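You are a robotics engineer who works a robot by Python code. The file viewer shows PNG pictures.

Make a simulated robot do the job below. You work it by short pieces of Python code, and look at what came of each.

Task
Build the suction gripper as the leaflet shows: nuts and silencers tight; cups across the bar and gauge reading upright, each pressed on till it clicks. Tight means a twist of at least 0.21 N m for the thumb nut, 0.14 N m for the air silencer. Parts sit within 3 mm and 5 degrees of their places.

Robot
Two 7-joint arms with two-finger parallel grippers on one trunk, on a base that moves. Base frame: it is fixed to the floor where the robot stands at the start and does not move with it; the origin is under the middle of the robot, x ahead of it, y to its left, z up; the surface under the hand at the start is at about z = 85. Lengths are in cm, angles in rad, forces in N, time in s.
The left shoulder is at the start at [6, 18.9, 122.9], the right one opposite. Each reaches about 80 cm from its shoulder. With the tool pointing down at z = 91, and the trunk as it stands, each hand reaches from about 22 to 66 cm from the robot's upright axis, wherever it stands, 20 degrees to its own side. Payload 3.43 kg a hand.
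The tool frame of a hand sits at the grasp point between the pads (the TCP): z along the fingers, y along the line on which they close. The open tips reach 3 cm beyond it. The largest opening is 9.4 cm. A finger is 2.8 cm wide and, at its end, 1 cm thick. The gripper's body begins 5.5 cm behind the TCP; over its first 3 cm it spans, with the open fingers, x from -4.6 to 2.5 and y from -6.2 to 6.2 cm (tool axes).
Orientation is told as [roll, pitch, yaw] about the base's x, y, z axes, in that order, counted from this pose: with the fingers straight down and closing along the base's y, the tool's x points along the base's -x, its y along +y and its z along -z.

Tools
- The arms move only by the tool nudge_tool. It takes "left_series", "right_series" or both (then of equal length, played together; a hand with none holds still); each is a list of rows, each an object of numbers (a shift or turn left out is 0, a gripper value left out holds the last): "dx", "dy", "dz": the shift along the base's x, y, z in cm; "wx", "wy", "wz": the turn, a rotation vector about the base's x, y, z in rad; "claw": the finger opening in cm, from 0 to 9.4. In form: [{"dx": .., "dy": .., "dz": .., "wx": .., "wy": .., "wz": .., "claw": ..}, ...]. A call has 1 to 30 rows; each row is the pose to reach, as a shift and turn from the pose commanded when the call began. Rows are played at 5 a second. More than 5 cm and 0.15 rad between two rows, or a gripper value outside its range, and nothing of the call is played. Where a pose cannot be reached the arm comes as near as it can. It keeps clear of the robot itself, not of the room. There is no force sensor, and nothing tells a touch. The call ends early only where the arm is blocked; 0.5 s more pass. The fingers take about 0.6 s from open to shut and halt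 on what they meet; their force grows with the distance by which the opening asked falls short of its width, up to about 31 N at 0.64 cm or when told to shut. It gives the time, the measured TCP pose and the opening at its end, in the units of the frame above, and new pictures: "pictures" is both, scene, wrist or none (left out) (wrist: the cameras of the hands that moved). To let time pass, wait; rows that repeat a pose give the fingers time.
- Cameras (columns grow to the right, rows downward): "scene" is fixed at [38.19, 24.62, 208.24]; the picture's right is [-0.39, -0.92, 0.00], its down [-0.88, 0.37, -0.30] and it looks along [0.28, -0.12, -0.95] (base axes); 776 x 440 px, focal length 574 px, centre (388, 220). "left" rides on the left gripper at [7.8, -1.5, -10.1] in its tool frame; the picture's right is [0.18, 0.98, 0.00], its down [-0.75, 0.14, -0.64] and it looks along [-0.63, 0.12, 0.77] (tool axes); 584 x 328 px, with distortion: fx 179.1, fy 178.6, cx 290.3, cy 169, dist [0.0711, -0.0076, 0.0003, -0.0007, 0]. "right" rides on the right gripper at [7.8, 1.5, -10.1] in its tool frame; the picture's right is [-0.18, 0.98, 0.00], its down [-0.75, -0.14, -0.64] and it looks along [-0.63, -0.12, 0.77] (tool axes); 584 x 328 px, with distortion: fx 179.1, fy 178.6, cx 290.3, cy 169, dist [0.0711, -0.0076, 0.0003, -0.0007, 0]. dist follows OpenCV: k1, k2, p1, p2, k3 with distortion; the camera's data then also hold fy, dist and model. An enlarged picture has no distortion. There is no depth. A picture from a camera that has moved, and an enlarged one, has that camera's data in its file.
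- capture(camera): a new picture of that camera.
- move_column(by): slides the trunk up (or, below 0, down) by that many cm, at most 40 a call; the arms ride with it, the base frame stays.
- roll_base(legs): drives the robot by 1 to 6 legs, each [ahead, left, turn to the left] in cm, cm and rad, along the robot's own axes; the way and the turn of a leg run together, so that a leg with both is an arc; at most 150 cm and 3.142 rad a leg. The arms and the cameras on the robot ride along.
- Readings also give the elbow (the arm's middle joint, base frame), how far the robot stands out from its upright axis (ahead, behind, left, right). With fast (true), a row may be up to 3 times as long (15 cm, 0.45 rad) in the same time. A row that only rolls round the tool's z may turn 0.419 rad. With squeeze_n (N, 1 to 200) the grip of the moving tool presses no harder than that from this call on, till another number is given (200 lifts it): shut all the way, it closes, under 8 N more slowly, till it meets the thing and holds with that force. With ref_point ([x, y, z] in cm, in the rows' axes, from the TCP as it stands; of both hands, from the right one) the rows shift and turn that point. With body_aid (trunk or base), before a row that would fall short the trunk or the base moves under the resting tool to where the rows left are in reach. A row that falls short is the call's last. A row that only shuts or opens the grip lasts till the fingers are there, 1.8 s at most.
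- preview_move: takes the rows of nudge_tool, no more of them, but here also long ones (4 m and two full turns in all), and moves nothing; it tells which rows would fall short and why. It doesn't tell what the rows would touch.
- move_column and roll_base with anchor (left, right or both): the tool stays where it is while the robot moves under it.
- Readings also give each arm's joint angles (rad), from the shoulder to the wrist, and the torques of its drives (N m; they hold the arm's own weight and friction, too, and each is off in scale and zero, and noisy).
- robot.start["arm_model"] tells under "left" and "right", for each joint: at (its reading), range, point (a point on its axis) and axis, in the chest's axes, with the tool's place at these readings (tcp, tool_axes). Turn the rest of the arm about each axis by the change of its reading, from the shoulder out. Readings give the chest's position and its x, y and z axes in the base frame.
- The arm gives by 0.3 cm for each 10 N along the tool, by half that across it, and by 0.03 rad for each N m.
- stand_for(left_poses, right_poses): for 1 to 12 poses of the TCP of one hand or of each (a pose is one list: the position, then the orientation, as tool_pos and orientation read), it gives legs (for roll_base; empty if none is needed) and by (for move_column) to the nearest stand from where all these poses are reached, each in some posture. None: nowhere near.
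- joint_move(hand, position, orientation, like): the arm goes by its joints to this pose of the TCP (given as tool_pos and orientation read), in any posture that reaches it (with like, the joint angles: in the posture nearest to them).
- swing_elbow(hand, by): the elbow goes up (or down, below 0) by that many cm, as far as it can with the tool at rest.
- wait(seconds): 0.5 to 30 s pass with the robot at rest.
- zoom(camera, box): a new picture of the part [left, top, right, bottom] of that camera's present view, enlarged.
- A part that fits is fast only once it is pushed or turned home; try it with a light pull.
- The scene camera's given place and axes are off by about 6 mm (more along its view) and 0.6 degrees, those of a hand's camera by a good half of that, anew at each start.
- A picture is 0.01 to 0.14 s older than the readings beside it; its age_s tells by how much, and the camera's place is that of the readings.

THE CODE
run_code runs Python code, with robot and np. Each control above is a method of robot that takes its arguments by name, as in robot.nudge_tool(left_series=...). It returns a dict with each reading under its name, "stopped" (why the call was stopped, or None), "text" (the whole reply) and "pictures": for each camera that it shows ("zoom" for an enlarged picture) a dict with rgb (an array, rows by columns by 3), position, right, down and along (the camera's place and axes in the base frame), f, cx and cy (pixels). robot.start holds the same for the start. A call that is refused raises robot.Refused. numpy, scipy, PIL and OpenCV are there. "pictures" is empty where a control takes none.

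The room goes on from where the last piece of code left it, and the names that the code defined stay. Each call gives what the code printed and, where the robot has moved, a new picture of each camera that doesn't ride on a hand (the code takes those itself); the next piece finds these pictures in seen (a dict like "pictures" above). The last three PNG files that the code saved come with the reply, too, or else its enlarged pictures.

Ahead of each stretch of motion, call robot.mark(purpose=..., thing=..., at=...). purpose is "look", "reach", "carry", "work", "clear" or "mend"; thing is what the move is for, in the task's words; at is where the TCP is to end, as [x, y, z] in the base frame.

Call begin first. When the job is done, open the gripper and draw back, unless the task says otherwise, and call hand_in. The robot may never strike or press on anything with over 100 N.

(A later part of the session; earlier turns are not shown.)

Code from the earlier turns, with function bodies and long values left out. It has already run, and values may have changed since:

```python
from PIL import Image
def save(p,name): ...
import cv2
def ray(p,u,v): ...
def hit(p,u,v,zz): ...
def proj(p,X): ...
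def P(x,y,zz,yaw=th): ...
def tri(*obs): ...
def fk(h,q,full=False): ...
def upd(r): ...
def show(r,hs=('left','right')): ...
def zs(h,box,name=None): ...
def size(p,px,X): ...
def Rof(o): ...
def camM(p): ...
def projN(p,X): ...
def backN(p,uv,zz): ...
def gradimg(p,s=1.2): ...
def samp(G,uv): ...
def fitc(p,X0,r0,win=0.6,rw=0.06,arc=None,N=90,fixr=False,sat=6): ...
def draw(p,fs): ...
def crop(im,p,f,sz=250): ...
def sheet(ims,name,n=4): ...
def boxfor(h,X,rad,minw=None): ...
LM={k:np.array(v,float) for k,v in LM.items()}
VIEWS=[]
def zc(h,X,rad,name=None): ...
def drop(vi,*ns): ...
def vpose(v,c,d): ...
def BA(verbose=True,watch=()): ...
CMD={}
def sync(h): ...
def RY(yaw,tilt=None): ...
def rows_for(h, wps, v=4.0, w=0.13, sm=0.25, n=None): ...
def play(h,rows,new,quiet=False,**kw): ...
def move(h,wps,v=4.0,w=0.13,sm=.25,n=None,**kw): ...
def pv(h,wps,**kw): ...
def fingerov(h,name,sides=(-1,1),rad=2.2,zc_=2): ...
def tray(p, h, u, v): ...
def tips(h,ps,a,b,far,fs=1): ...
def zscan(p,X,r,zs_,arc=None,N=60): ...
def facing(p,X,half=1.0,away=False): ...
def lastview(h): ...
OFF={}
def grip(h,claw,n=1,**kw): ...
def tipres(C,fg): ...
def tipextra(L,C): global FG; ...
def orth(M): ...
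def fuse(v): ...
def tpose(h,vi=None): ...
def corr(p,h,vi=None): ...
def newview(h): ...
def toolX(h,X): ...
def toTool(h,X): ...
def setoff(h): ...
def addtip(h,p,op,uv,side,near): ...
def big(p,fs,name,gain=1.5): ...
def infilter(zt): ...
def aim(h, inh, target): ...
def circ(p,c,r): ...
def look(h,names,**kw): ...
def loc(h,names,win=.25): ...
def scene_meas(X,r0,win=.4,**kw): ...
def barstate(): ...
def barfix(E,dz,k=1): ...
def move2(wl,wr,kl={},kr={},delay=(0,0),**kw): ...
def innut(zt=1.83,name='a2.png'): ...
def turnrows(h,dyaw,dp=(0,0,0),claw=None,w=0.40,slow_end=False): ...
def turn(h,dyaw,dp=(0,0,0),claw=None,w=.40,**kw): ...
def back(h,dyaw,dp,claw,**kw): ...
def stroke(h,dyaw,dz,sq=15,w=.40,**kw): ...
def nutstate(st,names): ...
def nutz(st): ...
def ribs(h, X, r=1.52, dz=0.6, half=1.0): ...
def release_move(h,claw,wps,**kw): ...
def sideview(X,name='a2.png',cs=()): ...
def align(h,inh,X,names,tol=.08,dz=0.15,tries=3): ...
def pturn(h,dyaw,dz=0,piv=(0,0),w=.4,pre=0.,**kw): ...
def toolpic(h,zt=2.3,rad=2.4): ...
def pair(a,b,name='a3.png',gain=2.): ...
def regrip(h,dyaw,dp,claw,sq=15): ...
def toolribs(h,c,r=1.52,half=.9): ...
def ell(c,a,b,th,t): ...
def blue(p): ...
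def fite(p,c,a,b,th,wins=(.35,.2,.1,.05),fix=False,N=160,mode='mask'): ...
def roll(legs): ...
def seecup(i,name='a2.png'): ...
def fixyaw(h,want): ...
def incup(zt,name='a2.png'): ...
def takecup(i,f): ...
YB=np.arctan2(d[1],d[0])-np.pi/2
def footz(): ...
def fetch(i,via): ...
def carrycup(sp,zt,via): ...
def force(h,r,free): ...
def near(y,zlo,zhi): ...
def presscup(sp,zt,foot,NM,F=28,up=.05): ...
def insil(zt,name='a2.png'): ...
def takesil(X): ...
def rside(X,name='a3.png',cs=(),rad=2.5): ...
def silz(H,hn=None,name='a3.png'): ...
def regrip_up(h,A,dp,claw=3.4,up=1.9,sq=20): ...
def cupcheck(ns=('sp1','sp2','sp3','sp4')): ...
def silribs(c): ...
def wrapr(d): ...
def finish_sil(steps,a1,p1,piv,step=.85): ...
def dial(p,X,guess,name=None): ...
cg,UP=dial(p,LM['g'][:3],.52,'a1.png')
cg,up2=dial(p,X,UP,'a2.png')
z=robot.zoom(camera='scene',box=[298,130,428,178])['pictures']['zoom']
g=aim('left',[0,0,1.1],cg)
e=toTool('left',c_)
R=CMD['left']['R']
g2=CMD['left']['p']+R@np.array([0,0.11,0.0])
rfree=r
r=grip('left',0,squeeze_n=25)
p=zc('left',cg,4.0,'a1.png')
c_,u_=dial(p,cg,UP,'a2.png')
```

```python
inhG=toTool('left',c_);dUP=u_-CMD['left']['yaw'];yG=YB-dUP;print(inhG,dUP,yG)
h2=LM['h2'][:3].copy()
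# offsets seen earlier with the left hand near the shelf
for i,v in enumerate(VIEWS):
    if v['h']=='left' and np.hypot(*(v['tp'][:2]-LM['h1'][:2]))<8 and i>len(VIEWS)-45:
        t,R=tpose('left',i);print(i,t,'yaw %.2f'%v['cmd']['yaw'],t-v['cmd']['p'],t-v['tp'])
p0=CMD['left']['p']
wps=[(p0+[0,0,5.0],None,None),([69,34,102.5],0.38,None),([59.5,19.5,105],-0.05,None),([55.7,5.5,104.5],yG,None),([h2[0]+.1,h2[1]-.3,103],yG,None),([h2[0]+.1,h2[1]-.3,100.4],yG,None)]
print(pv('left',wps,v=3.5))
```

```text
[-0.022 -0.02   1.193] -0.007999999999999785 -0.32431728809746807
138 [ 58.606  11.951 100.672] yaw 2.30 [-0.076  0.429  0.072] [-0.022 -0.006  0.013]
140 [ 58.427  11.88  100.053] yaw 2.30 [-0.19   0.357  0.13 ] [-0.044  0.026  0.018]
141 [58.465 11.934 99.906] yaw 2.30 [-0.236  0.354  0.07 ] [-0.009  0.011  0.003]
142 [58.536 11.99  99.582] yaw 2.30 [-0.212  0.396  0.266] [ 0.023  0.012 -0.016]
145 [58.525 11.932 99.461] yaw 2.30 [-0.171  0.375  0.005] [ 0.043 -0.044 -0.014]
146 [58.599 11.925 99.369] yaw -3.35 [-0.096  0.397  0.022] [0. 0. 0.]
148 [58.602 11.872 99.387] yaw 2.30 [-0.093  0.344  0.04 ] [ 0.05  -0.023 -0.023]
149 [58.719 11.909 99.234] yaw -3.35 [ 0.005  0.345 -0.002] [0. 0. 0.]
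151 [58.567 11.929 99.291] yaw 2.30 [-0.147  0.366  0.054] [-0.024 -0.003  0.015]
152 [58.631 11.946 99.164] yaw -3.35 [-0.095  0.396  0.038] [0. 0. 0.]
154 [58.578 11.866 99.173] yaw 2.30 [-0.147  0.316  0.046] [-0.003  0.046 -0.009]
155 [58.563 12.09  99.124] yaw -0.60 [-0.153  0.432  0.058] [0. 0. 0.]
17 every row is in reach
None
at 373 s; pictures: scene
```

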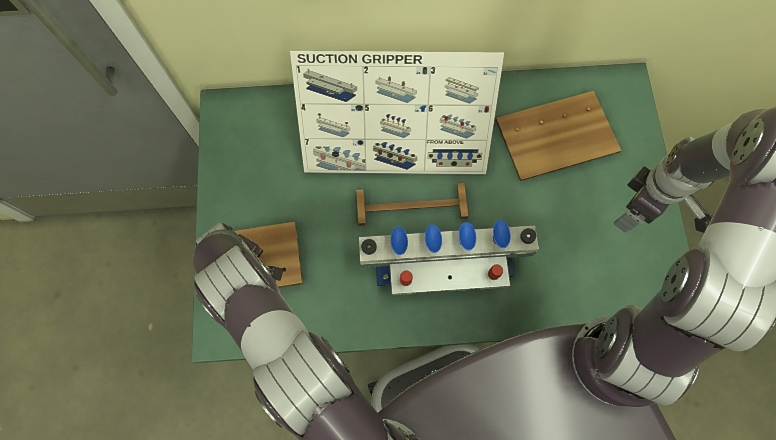

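```python
wps=[(p0+[0,0,2.5],None,None),(p0+[0,0,5.5],None,None),([69,34,102.5],0.38,None),([59.5,19.5,105],-0.05,None),([55.7,5.5,104.5],yG,None),([h2[0]+.12,h2[1]-.35,103],yG,None),([h2[0]+.12,h2[1]-.35,100.2],yG,None)]
rows,new=rows_for('left',wps,v=3.0)
for q in rows: print(np.round(p0+[q['dx'],q['dy'],q['dz']],2),round(q['wz'],2))
robot.mark(purpose='carry',thing='gauge',at=[float(h2[0]),float(h2[1]),97.7])
r=play('left',rows,new);rG0=r
newview('left');t,R=tpose('left');cG=toolX('left',inhG);print(t,cG)
p=zc('left',cG+[0,0,-2.5],5.5,'a1.png')
pr=rside(h2+[0,0,3],'a3.png',cs=[(h2,.49),(cG,2.05),(cG-[0,0,2.17],2.05)],rad=4.5)
```

```text
[74.11 40.96 91.72] 0.0
[74.03 40.85 94.32] -0.0
[73.42 40.02 96.7 ] -0.03
[72.21 38.38 98.57] -0.09
[ 70.82  36.48 100.28] -0.16
[ 69.39  34.5  101.78] -0.23
[ 67.89  32.3  102.73] -0.3
[ 66.32  29.91 103.2 ] -0.37
[ 64.74  27.5  103.62] -0.44
[ 63.17  25.09 104.04] -0.52
[ 61.59  22.68 104.45] -0.59
[ 60.13  20.22 104.79] -0.66
[ 59.02  17.58 104.91] -0.72
[ 58.22  14.79 104.83] -0.77
[ 57.46  11.98 104.73] -0.83
[ 56.7    9.18 104.63] -0.88
[ 56.06   6.42 104.31] -0.93
[ 55.77   4.21 103.15] -0.95
[ 55.75   3.08 101.17] -0.96
[ 55.75   3.08 100.2 ] -0.96
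t 377.3 left [55.6, 3.52, 100.31] yaw -0.324 err [-0.151  0.438  0.11 ] [-3.796 -1.896  4.313] open 4.04 q7 0.454 tau [-0.24, -11.68, -8.42, -2.94, -0.01, -0.07, 0.03] 
[ 55.507   3.558 100.242] [[55.522  3.528 99.049]]
Traceback (most recent call last):
  File "code114", line 7, in <module>
    p=zc('left',cG+[0,0,-2.5],5.5,'a1.png')
  File "code14", line 98, in zc
    return None if b is None else corr(zs(h,b,name),h)
                                       ~~^^^^^^^^^^
  File "code11", line 4, in zs
    r=robot.zoom(camera=h,box=[int(round(b)) for b in box]); p=r['pictures']['zoom']
                                   ~~~~~^^^
TypeError: type numpy.ndarray doesn't define __round__ method
at 377 s; pictures: scene, left.png
```

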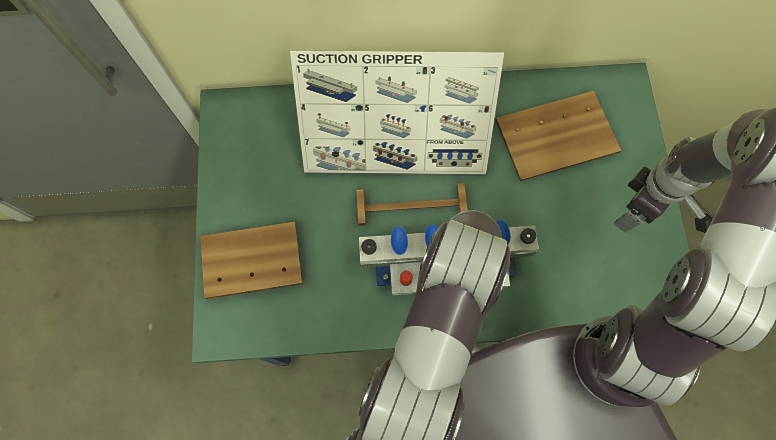

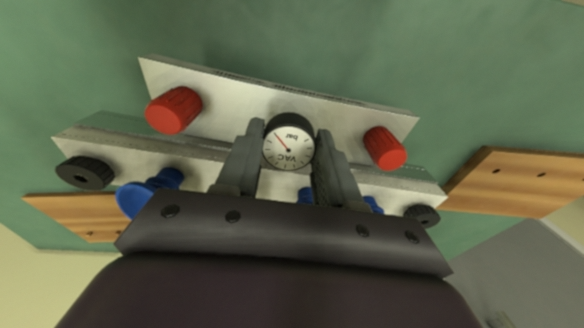

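```python
cG=np.ravel(toolX('left',inhG))
p=zc('left',cG,3.0,'a1.png');c_,u_=dial(p,cG,YB,None);print(toTool('left',c_))
pr=rside(h2+[0,0,3],'a3.png',cs=[(h2,.49),(cG,2.05),(cG-[0,0,2.17],2.05)],rad=4.5)
```

```text
dial [55.523  3.527 99.049] r 1.923 inl 0.89 up -0.326 spacing 27.0
[-0.023 -0.02   1.193]
at 377 s; pictures: a1.png, right.png, a3.png
```

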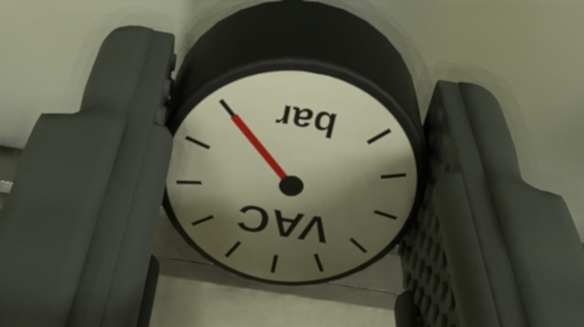

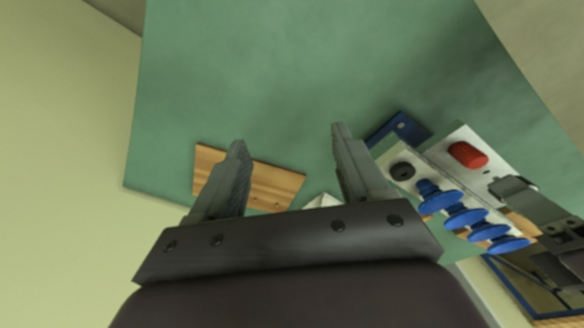

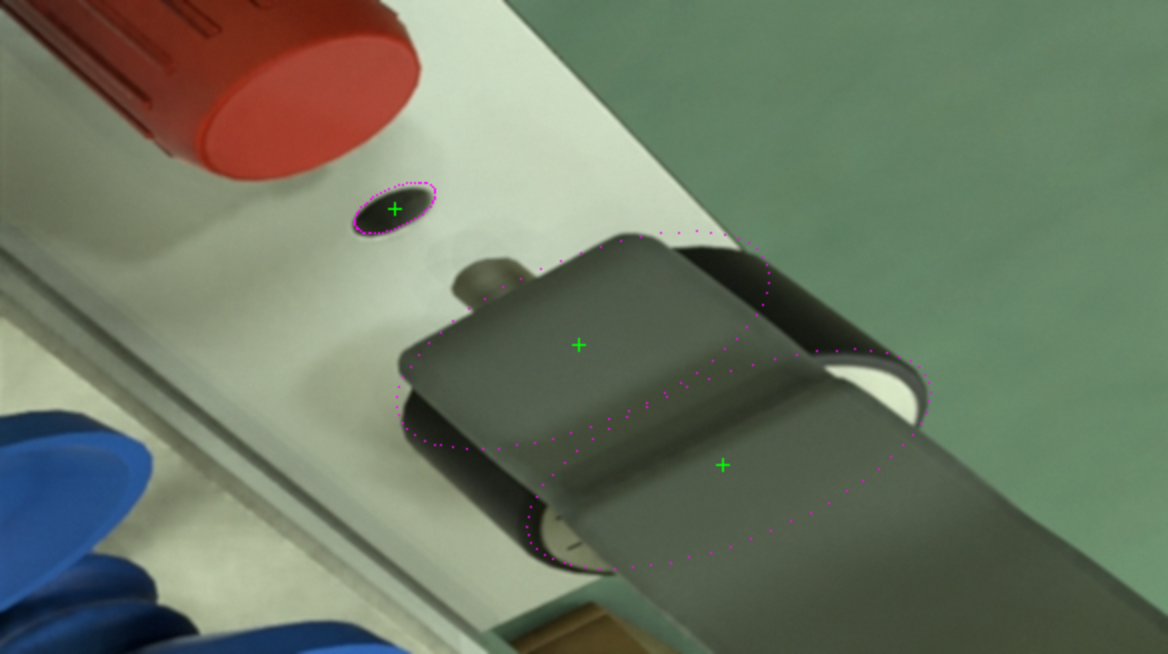

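```python
pr=rside(h2+[0,0,1],'a3.png',cs=[(h2,.49),(np.r_[cG[:2],95.5],.45),(np.r_[cG[:2],96.0],.45)],rad=2.0)
fs=[]
for n in('h1','h3'):
    X=np.r_[LM[n][:2],97.95];p=zc('left',X,2.2)
    f=fitc(p,X,1.07,win=.35,rw=.06);print(n,f['c'],f['c']-X,f['r'],f['inl']);big(p,[f],'a%d.png'%(1 if n=='h1' else 2),1.3);fs.append(f)
```

```text
h1 [58.507 11.942 97.95 ] [-0.059  0.002  0.   ] 1.094340077542882 0.7888888888888889
h3 [52.627 -5.084 97.95 ] [-0.075 -0.016  0.   ] 1.0716418624684045 0.6111111111111112
at 377 s; pictures: a3.png, a1.png, a2.png
```

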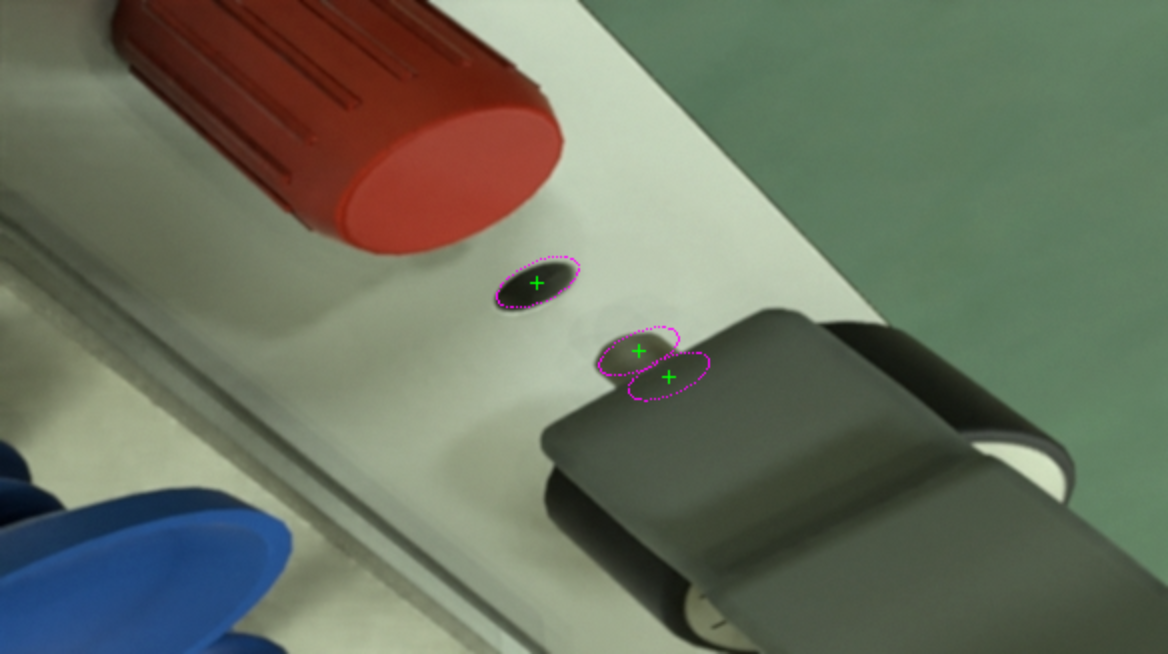

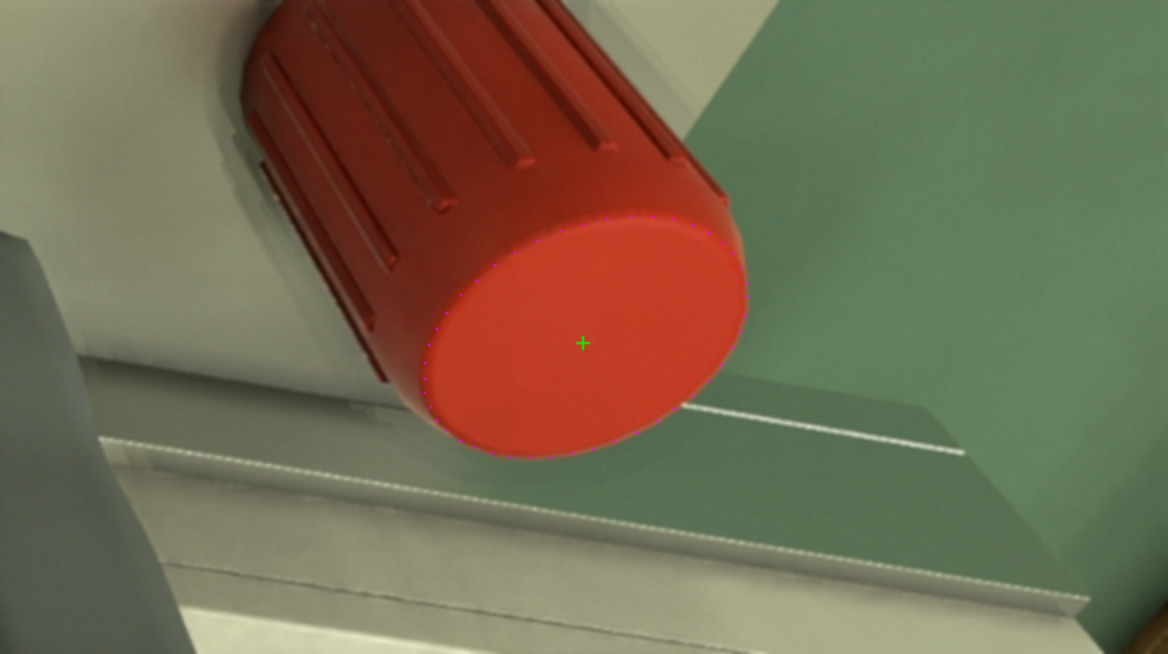

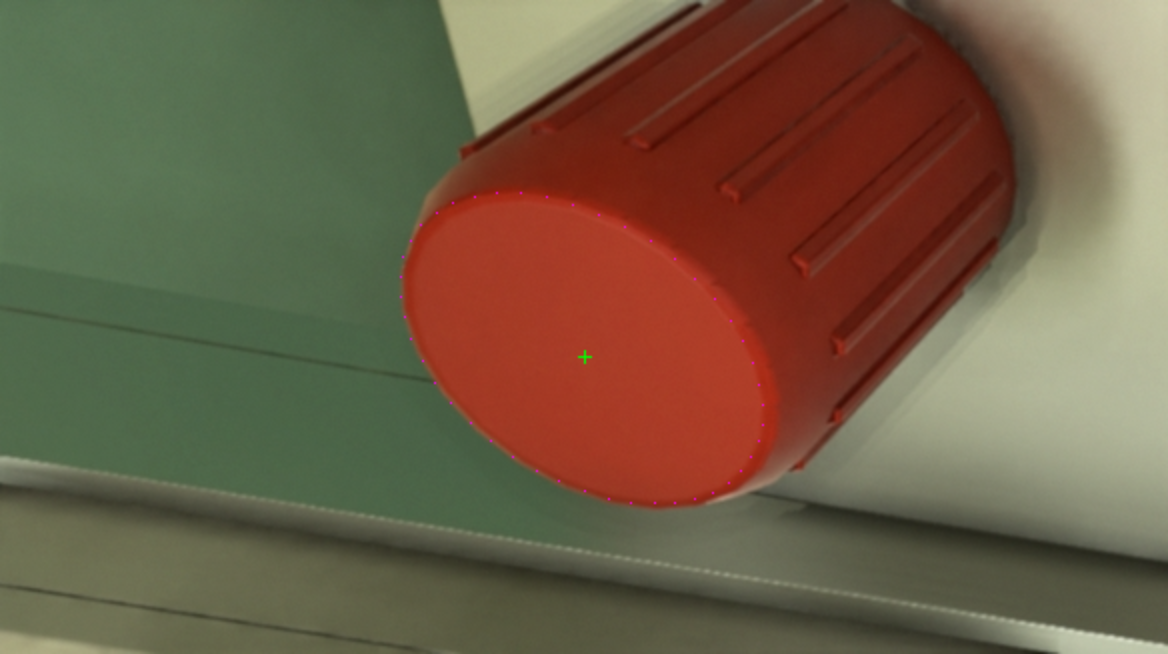

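```python
def silcorr(show=False):
    d=[]
    for n in('h1','h3'):
        X=np.r_[LM[n][:2],97.95];p=zc('left',X,2.2);f=fitc(p,X,1.08,win=.3,rw=.04);d.append(f['c']-X)
    print('sil',d[0][:2],d[1][:2]);return np.mean(d,0)
inhS=inhG+[0,0,3.55]
d=silcorr();tip=np.ravel(toolX('left',inhS))-d;print(tip,h2-tip)
g=CMD['left']['p']+(h2+[0,0,.15]-tip)
r=move('left',[(g,None,None)],n=3);rG1=r
newview('left');d=silcorr();tip=np.ravel(toolX('left',inhS))-d;print(tip,h2-tip)
pr=rside(h2+[0,0,.5],'a3.png',cs=[(h2,.49),(tip,.42)],rad=2.0)
print(force('left',r,[rG0]))
```

```text
sil [-0.059  0.002] [-0.068  0.04 ]
[55.589  3.495 95.499] [ 0.042 -0.063 -1.558]
t 378.4 left [55.67, 3.36, 98.85] yaw -0.324 err [-0.123  0.341  0.058] [-3.796 -1.896  4.313] open 4.04 q7 0.454 tau [0.44, -11.27, -8.67, -3.29, 0.12, 0.0, -0.06] 
sil [-0.021 -0.041] [-0.032  0.035]
[55.674  3.354 94.075] [-0.043  0.078 -0.134]
[-0.195 -0.073  0.439]
at 378 s; pictures: scene, left.png, right.png, a3.png
```

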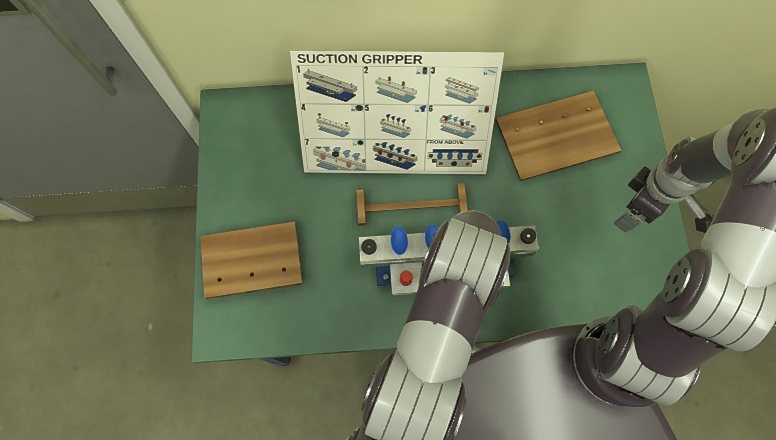

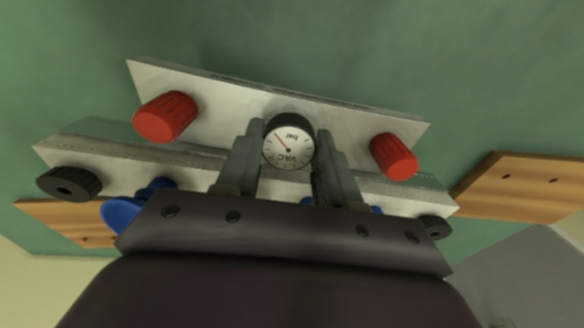

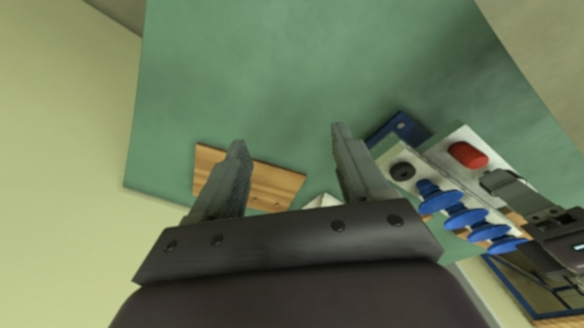

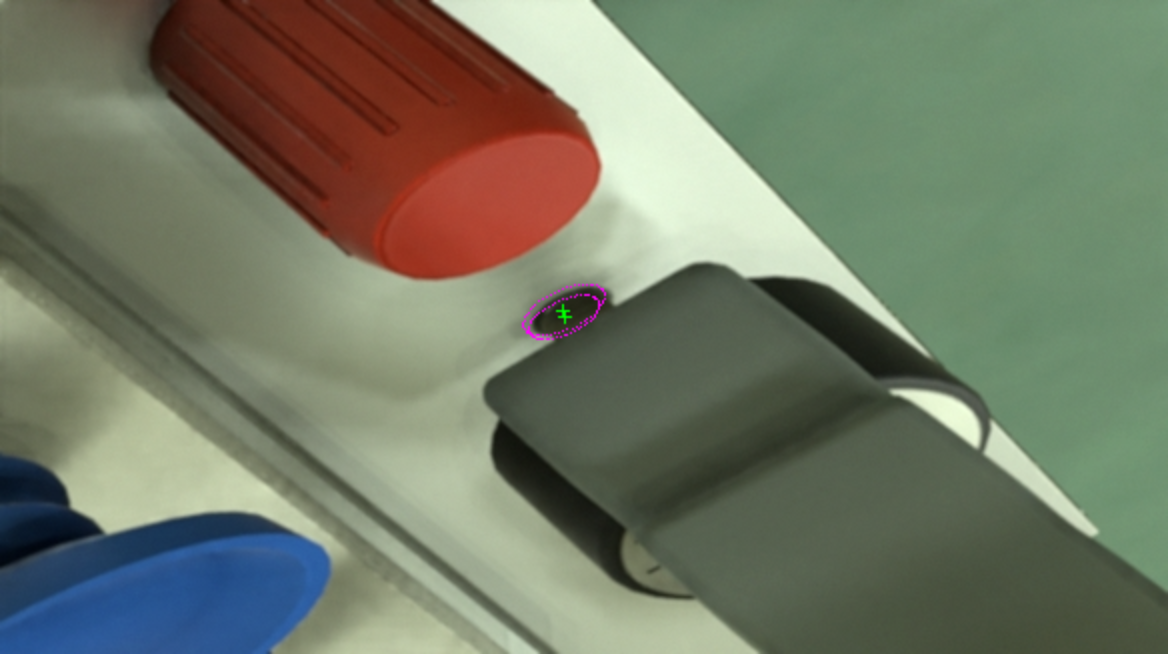

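```python
robot.mark(purpose='work',thing='gauge',at=[float(h2[0]),float(h2[1]),97.7])
def gstate(r,nm='a1.png'):
    newview('left');d=silcorr();t,R=tpose('left');cG=np.ravel(toolX('left',inhG))
    p=zc('left',cG,3.0,nm);c_,u_=dial(p,cG,YB,None)
    print('cmd z %.2f tcp'%CMD['left']['p'][2],t,'dial in hand',toTool('left',c_),'dial world',c_-d,'F',force('left',r,[rG0,rG1]))
g=CMD['left']['p']+[-0.03,0.05,-0.75]
r=move('left',[(g,None,None)],n=3);gstate(r)
```

```text
t 379.3 left [55.71, 3.43, 98.25] yaw -0.324 err [-0.053  0.361  0.208] [-3.796 -1.896  4.313] open 4.04 q7 0.449 tau [0.68, -11.18, -8.42, -3.25, 0.0, 0.0, 0.0] 
sil [0.021 0.006] [-0.031 -0.038]
dial [55.649  3.416 97.046] r 1.923 inl 0.89 up -0.327 spacing 27.0
cmd z 98.04 tcp [55.629  3.448 98.239] dial in hand [-0.025 -0.02   1.193] dial world [55.654  3.432 97.046] F [ 0.889  0.986 -0.345]
at 379 s; pictures: scene, left.png, a1.png
```

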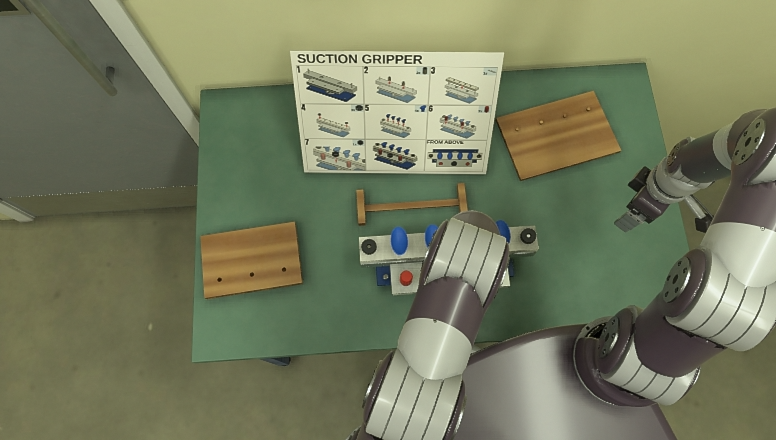

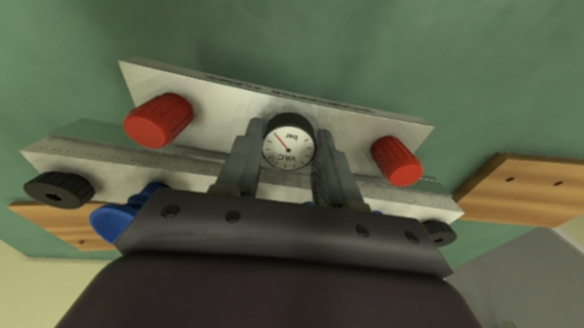

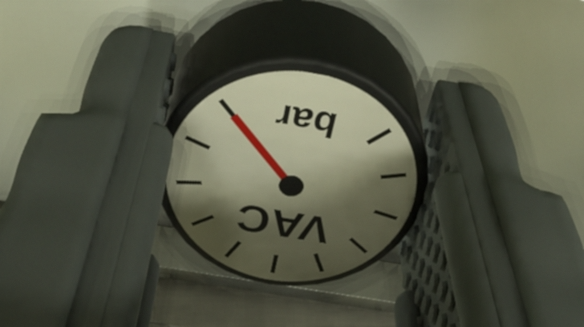

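```python
rG2=r
g=CMD['left']['p']+[0,0,-1.15]
r=move('left',[(g,None,None)],n=4);gstate(r)
pr=rside(h2+[0,0,.5],'a3.png',cs=[(h2,.49),(h2+[0,0,.4],2.05),(h2+[0,0,2.57],2.05)],rad=3.0)
```

```text
t 380.2 left [55.7, 3.36, 97.64] yaw -0.324 err [-0.063  0.291  0.748] [-7.274 -2.843  4.302] open 4.04 q7 0.449 tau [-1.23, -5.24, -2.51, -0.45, 0.31, -0.49, -0.11] 
sil [-0.096 -0.085] [-0.104  0.03 ]
dial [55.656  3.4   96.442] r 1.923 inl 0.93 up -0.322 spacing 27.0
cmd z 96.89 tcp [55.615  3.429 97.635] dial in hand [-0.042 -0.007  1.193] dial world [55.756  3.428 96.442] F [ -1.869  -4.029 -23.62 ]
at 380 s; pictures: scene, a1.png, right.png, a3.png
```

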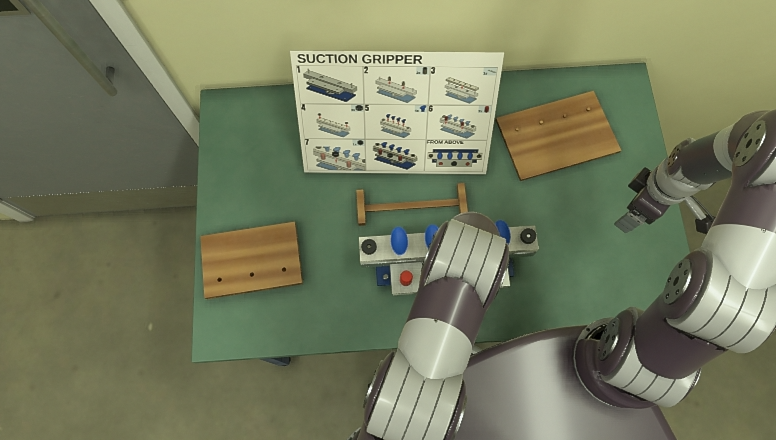

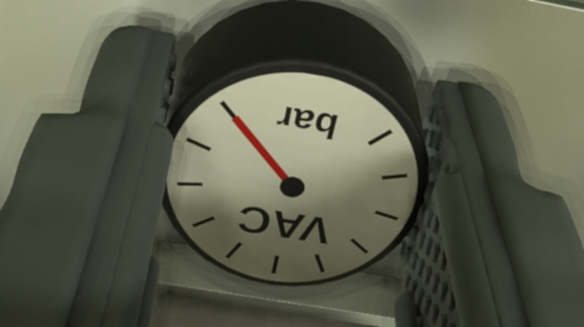

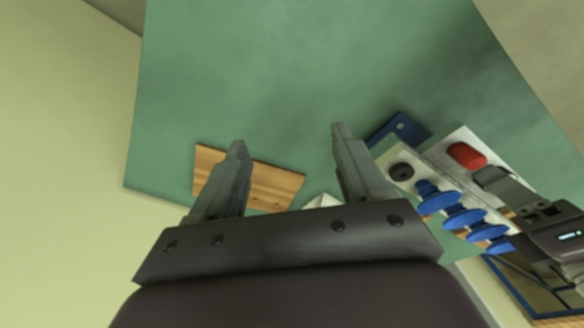

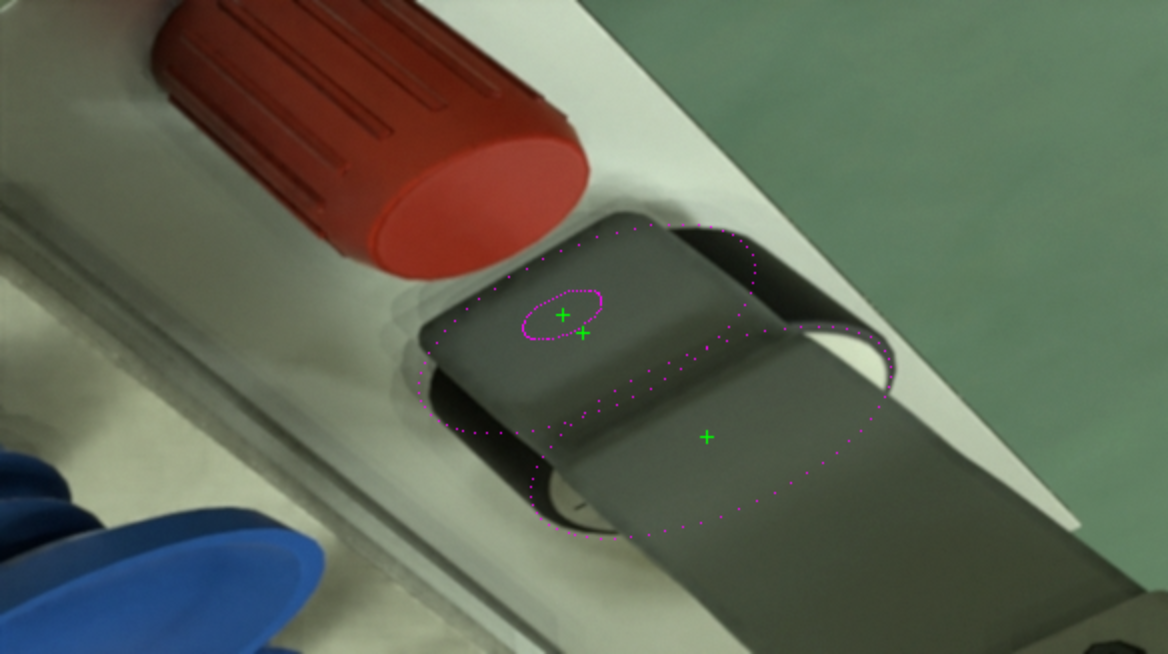

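```python
rP=r
g=CMD['left']['p'].copy();g[2]=97.72
r=move('left',[(g,None,None)],n=4);gstate(r)
pr=rside(h2+[0,0,.5],'a3.png',cs=[(h2,.49),(h2+[0,0,.4],2.05),(h2+[0,0,2.57],2.05)],rad=3.0)
```

```text
t 381.4 left [55.71, 3.36, 97.64] yaw -0.324 err [-0.053  0.291 -0.08 ] [-6.958 -1.895  4.305] open 4.04 q7 0.45 tau [0.71, -11.73, -8.23, -2.05, -0.06, 0.37, -0.04] 
sil [-0.086 -0.079] [-0.101  0.026]
dial [55.662  3.401 96.445] r 1.923 inl 0.94 up -0.322 spacing 27.0
cmd z 97.72 tcp [55.621  3.432 97.637] dial in hand [-0.043 -0.009  1.193] dial world [55.756  3.428 96.445] F [-0.011  2.784  2.278]
at 381 s; pictures: scene, a1.png, right.png, a3.png
```

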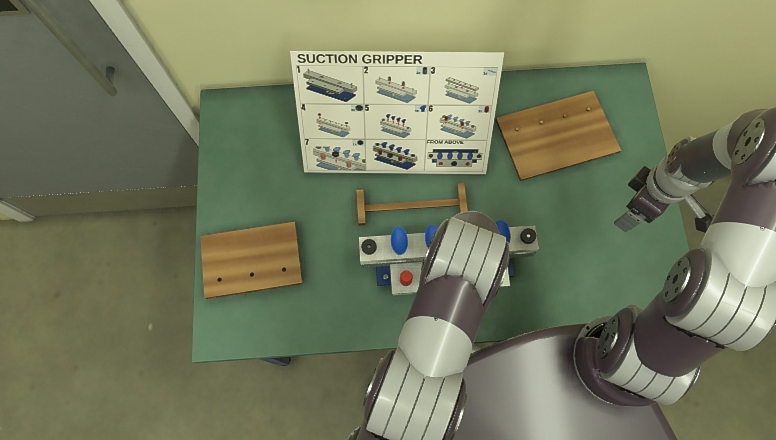

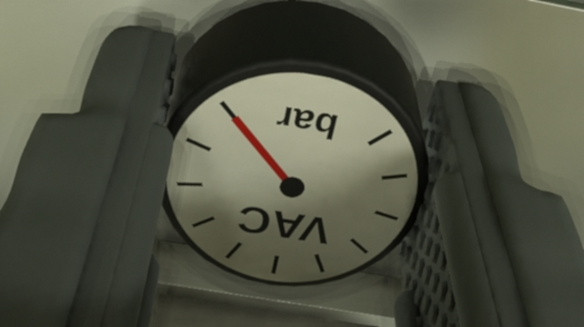

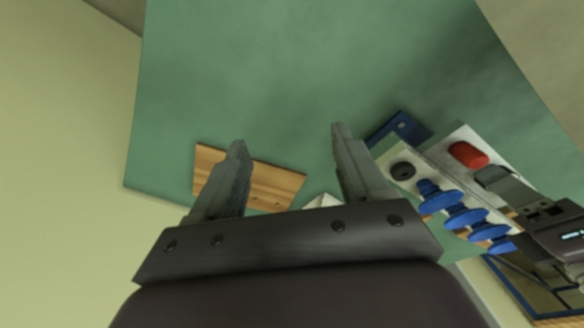

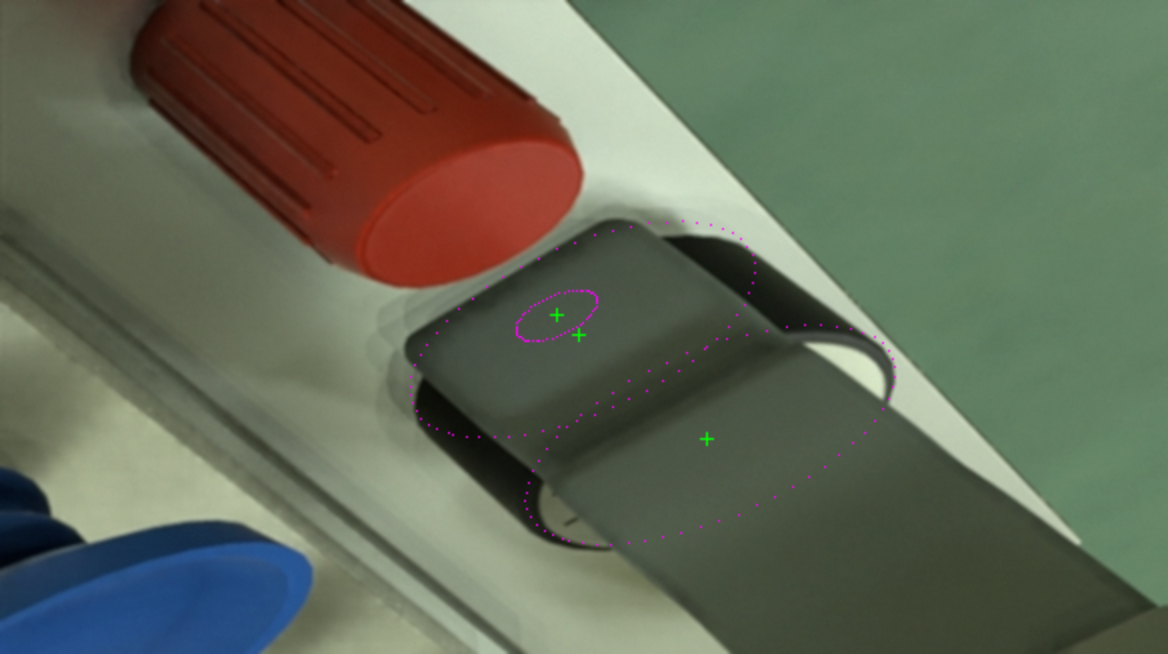

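```python
g=CMD['left']['p']+[0,-0.02,0.09]
r=move('left',[(g,None,None)],n=2);gstate(r)
```

```text
t 381.8 left [55.71, 3.36, 97.64] yaw -0.324 err [-0.053  0.311 -0.17 ] [-6.958 -1.895  4.305] open 4.04 q7 0.45 tau [0.17, -13.61, -8.6, -1.46, -0.01, 0.69, 0.0] 
sil [-0.09  -0.085] [-0.068  0.035]
dial [55.662  3.397 96.445] r 1.923 inl 0.94 up -0.322 spacing 27.0
cmd z 97.81 tcp [55.621  3.427 97.637] dial in hand [-0.043 -0.009  1.193] dial world [55.741  3.422 96.445] F [-2.052  3.046  7.652]
at 382 s; pictures: scene, left.png, a1.png
```

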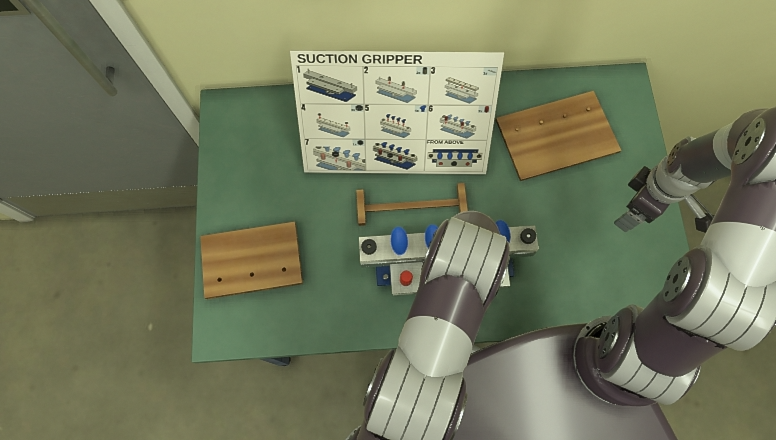

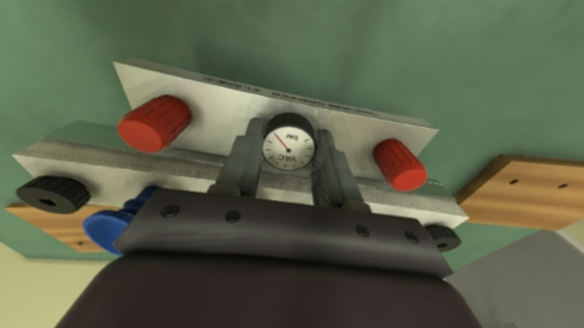

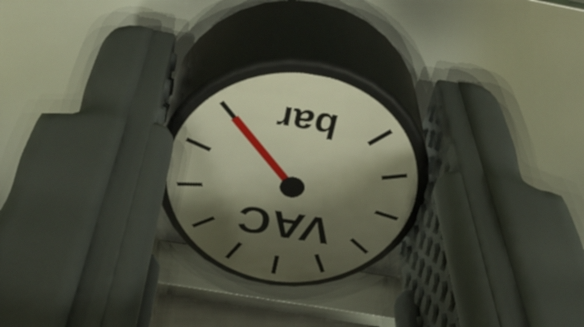

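```python
p0=CMD['left']['p'].copy()
end=np.array([54,33,111.])
robot.mark(purpose='clear',thing='gauge',at=[float(x) for x in end])
c0=CMD['left'];CMD['left']=dict(c0,p=p0+[0,0,-0.22],claw=6.2)
wps=[(p0+[0,0,3],None,None),(p0+[-0.3,0,8.0],None,None),([54.5,14,109.5],-0.3,None),(end,-0.2,None)]
rows,new=rows_for('left',wps,v=3.5)
for q in rows: q['dz']-=0.22
rows=[dict(dz=-0.22,claw=0.0),dict(dz=-0.22,claw=6.2),dict(dz=-0.22,claw=6.2),dict(dz=-0.22,claw=6.2)]+rows
CMD['left']=c0
print(robot.preview_move(left_series=rows)['text'])
for q in rows: print(np.round(p0+[q.get('dx',0),q.get('dy',0),q['dz']],2),q['claw'])
r=play('left',rows,new)
newview('scene');newview('left')
ps=zc('scene',h2+[0,0,2.5],4.0,'a1.png')
pa=zc('scene',np.array([60.5,1.7,97]),14,'a2.png')
```

```text
every row is in reach
[55.76  3.05 97.59] 0.0
[55.76  3.05 97.59] 6.2
[55.76  3.05 97.59] 6.2
[55.76  3.05 97.59] 6.2
[55.76  3.05 98.72] 6.200000000000001
[ 55.67   3.05 101.81] 6.200000000000001
[ 55.48   3.71 104.72] 6.200000000000001
[ 55.23   5.73 106.63] 6.200000000000001
[ 54.95   8.85 107.77] 6.200000000000001
[ 54.68  12.06 108.79] 6.200000000000001
[ 54.49  15.33 109.5 ] 6.200000000000001
[ 54.38  18.68 109.87] 6.200000000000001
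[ 54.29  22.05 110.14] 6.200000000000001
[ 54.2   25.42 110.4 ] 6.200000000000001
[ 54.11  28.79 110.67] 6.200000000000001
[ 54.03  31.88 110.91] 6.200000000000001
[ 54.  33. 111.] 6.2
t 385.9 left [53.7, 33.25, 111.12] yaw -0.200 err [-0.3   0.25  0.12] [-3.348 -6.465  0.993] open 6.26 q7 -0.417 tau [-0.14, -6.61, -7.23, -2.55, 0.06, 0.07, -0.01]
at 386 s; pictures: scene, left.png, a1.png, a2.png
```

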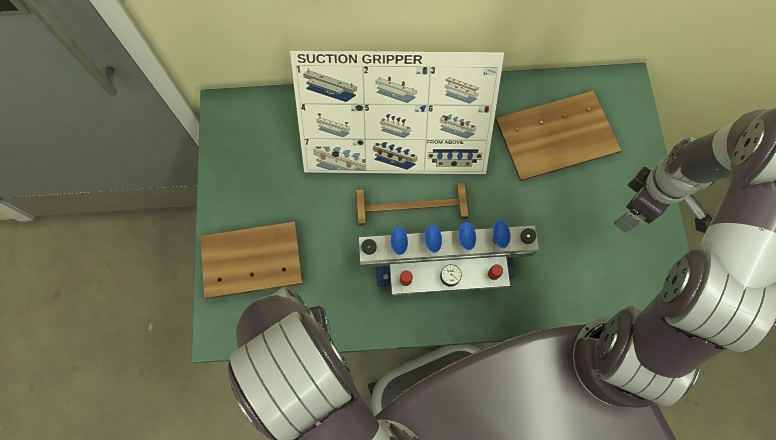

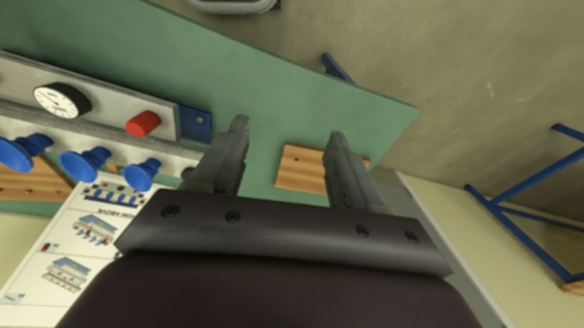

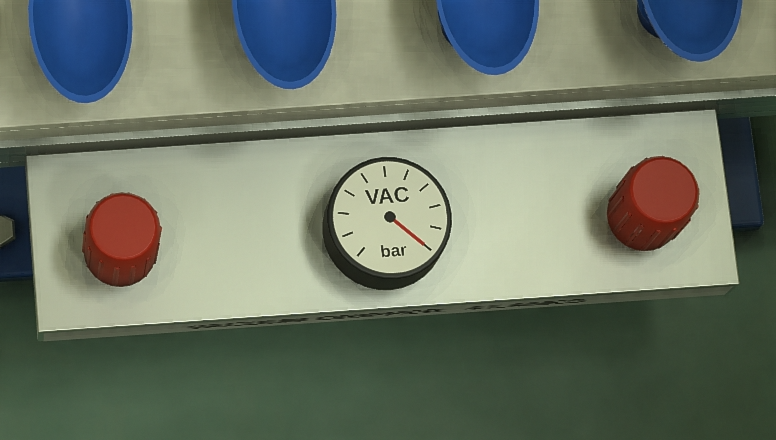

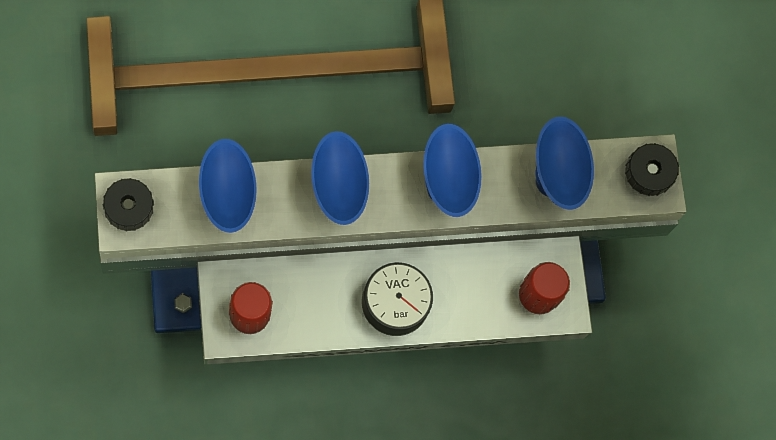

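```python
ps=zc('scene',h2+[0,0,2.5],3.5)
c_,u_=dial(ps,h2+[0,0,2.5],YB,'a1.png');print('gauge off',c_[:2]-h2[:2],'deg',np.degrees(u_-YB))
for n in('sp1','sp2','sp3','sp4'):
    X=np.r_[LM[n][:2],101.1];p=zc('scene',X,4.0)
    try:
        f=fite(p,X,2.9,1.71,YB);print(n,{k:(np.round(v,3) if not isinstance(v,dict) else None) for k,v in f.items() if k not in('e','curve','p')} if isinstance(f,dict) else f)
    except Exception as e: print(n,e)
newview('right');p=zc('right',np.array([58.5,-1,97]),11);big(p,[],'a2.png',1.2)
p=zc('left',np.array([59,7,97]),9);big(p,[],'a3.png',1.2)
```

```text
dial [55.67   3.387 96.441] r 1.915 inl 1.00 up -0.319 spacing 27.0
gauge off [ 0.039 -0.045] deg 0.7448451336700804
sp1 {'c': array([ 64.962,  10.794, 101.1  ]), 'th': np.float64(-0.334), 'a': np.float64(2.888), 'b': np.float64(1.692), 'inl': np.float64(1.0)}
sp2 {'c': array([ 62.779,   4.457, 101.1  ]), 'th': np.float64(-0.329), 'a': np.float64(2.888), 'b': np.float64(1.694), 'inl': np.float64(1.0)}
sp3 {'c': array([ 60.62 ,  -1.867, 101.1  ]), 'th': np.float64(-0.341), 'a': np.float64(2.89), 'b': np.float64(1.698), 'inl': np.float64(0.938)}
sp4 {'c': array([ 58.405,  -8.216, 101.1  ]), 'th': np.float64(-0.34), 'a': np.float64(2.887), 'b': np.float64(1.689), 'inl': np.float64(0.938)}
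at 386 s; pictures: right.png, a2.png, a3.png
```

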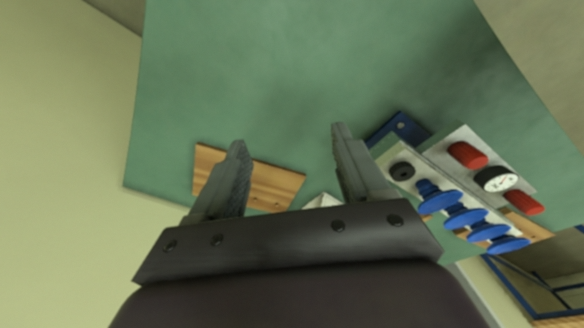

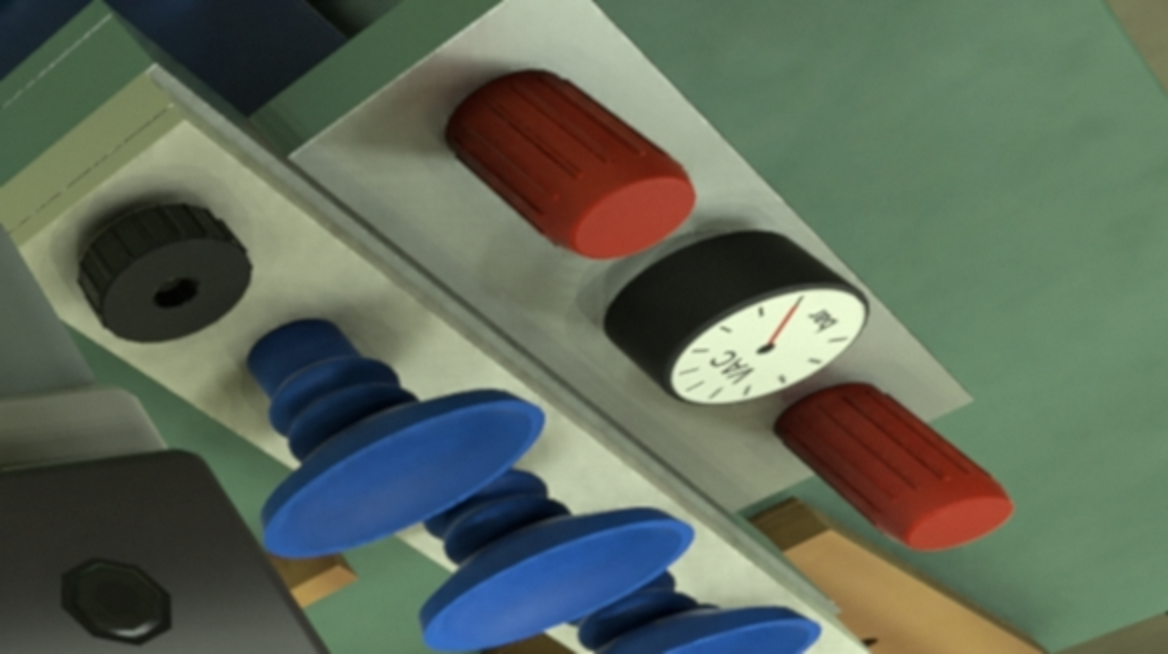

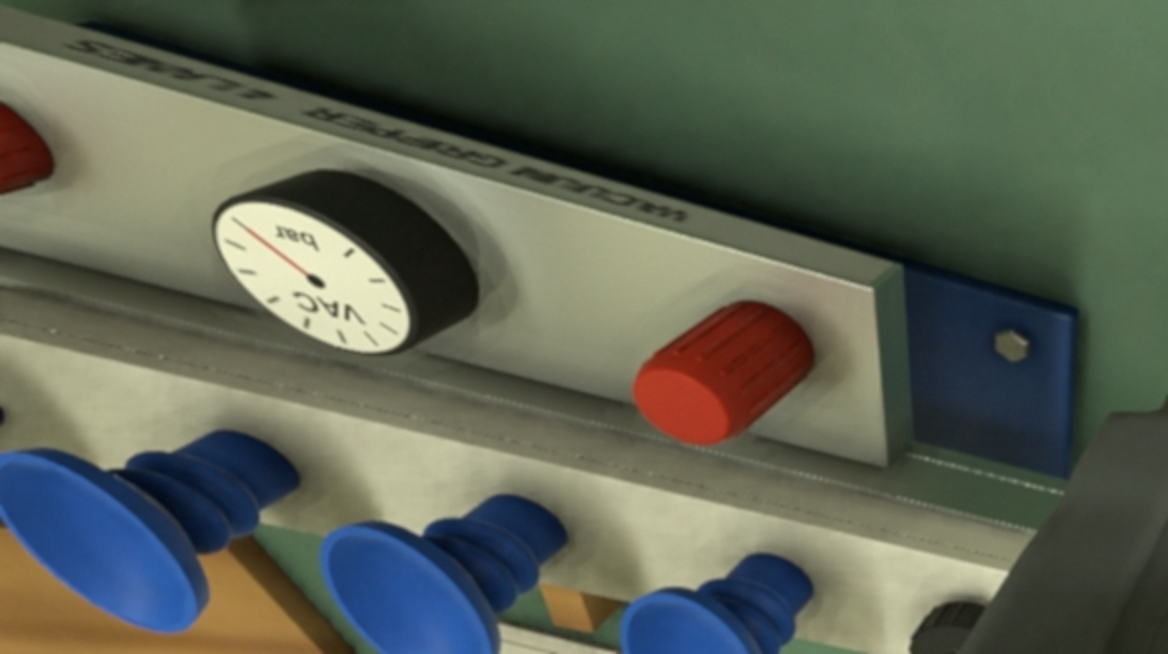

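```python
def zz(box,name,k=1.5):
    z=robot.zoom(camera='scene',box=box)['pictures']['zoom'];Image.fromarray(cv2.resize(np.clip(np.asarray(z['rgb'])*1.3,0,255).astype(np.uint8),None,fx=k,fy=k,interpolation=cv2.INTER_CUBIC)).save(name)
zz([322,136,368,166],'a1.png');zz([372,140,418,166],'a2.png')
p=zc('left',h2+[0,0,1.2],2.8)
f=fitc(p,h2+[0,0,2.5],1.91,win=.5,rw=.03);print(f['c'],f['r'],f['inl']);c=f['c']
big(p,[circ(p,c-[0,0,2.5],2.05),circ(p,c-[0,0,2.17],2.05)],'a3.png',1.6)
```

```text
[55.709  3.239 96.441] 1.9213363402874766 1.0
at 386 s; pictures: a1.png, a2.png, a3.png
```

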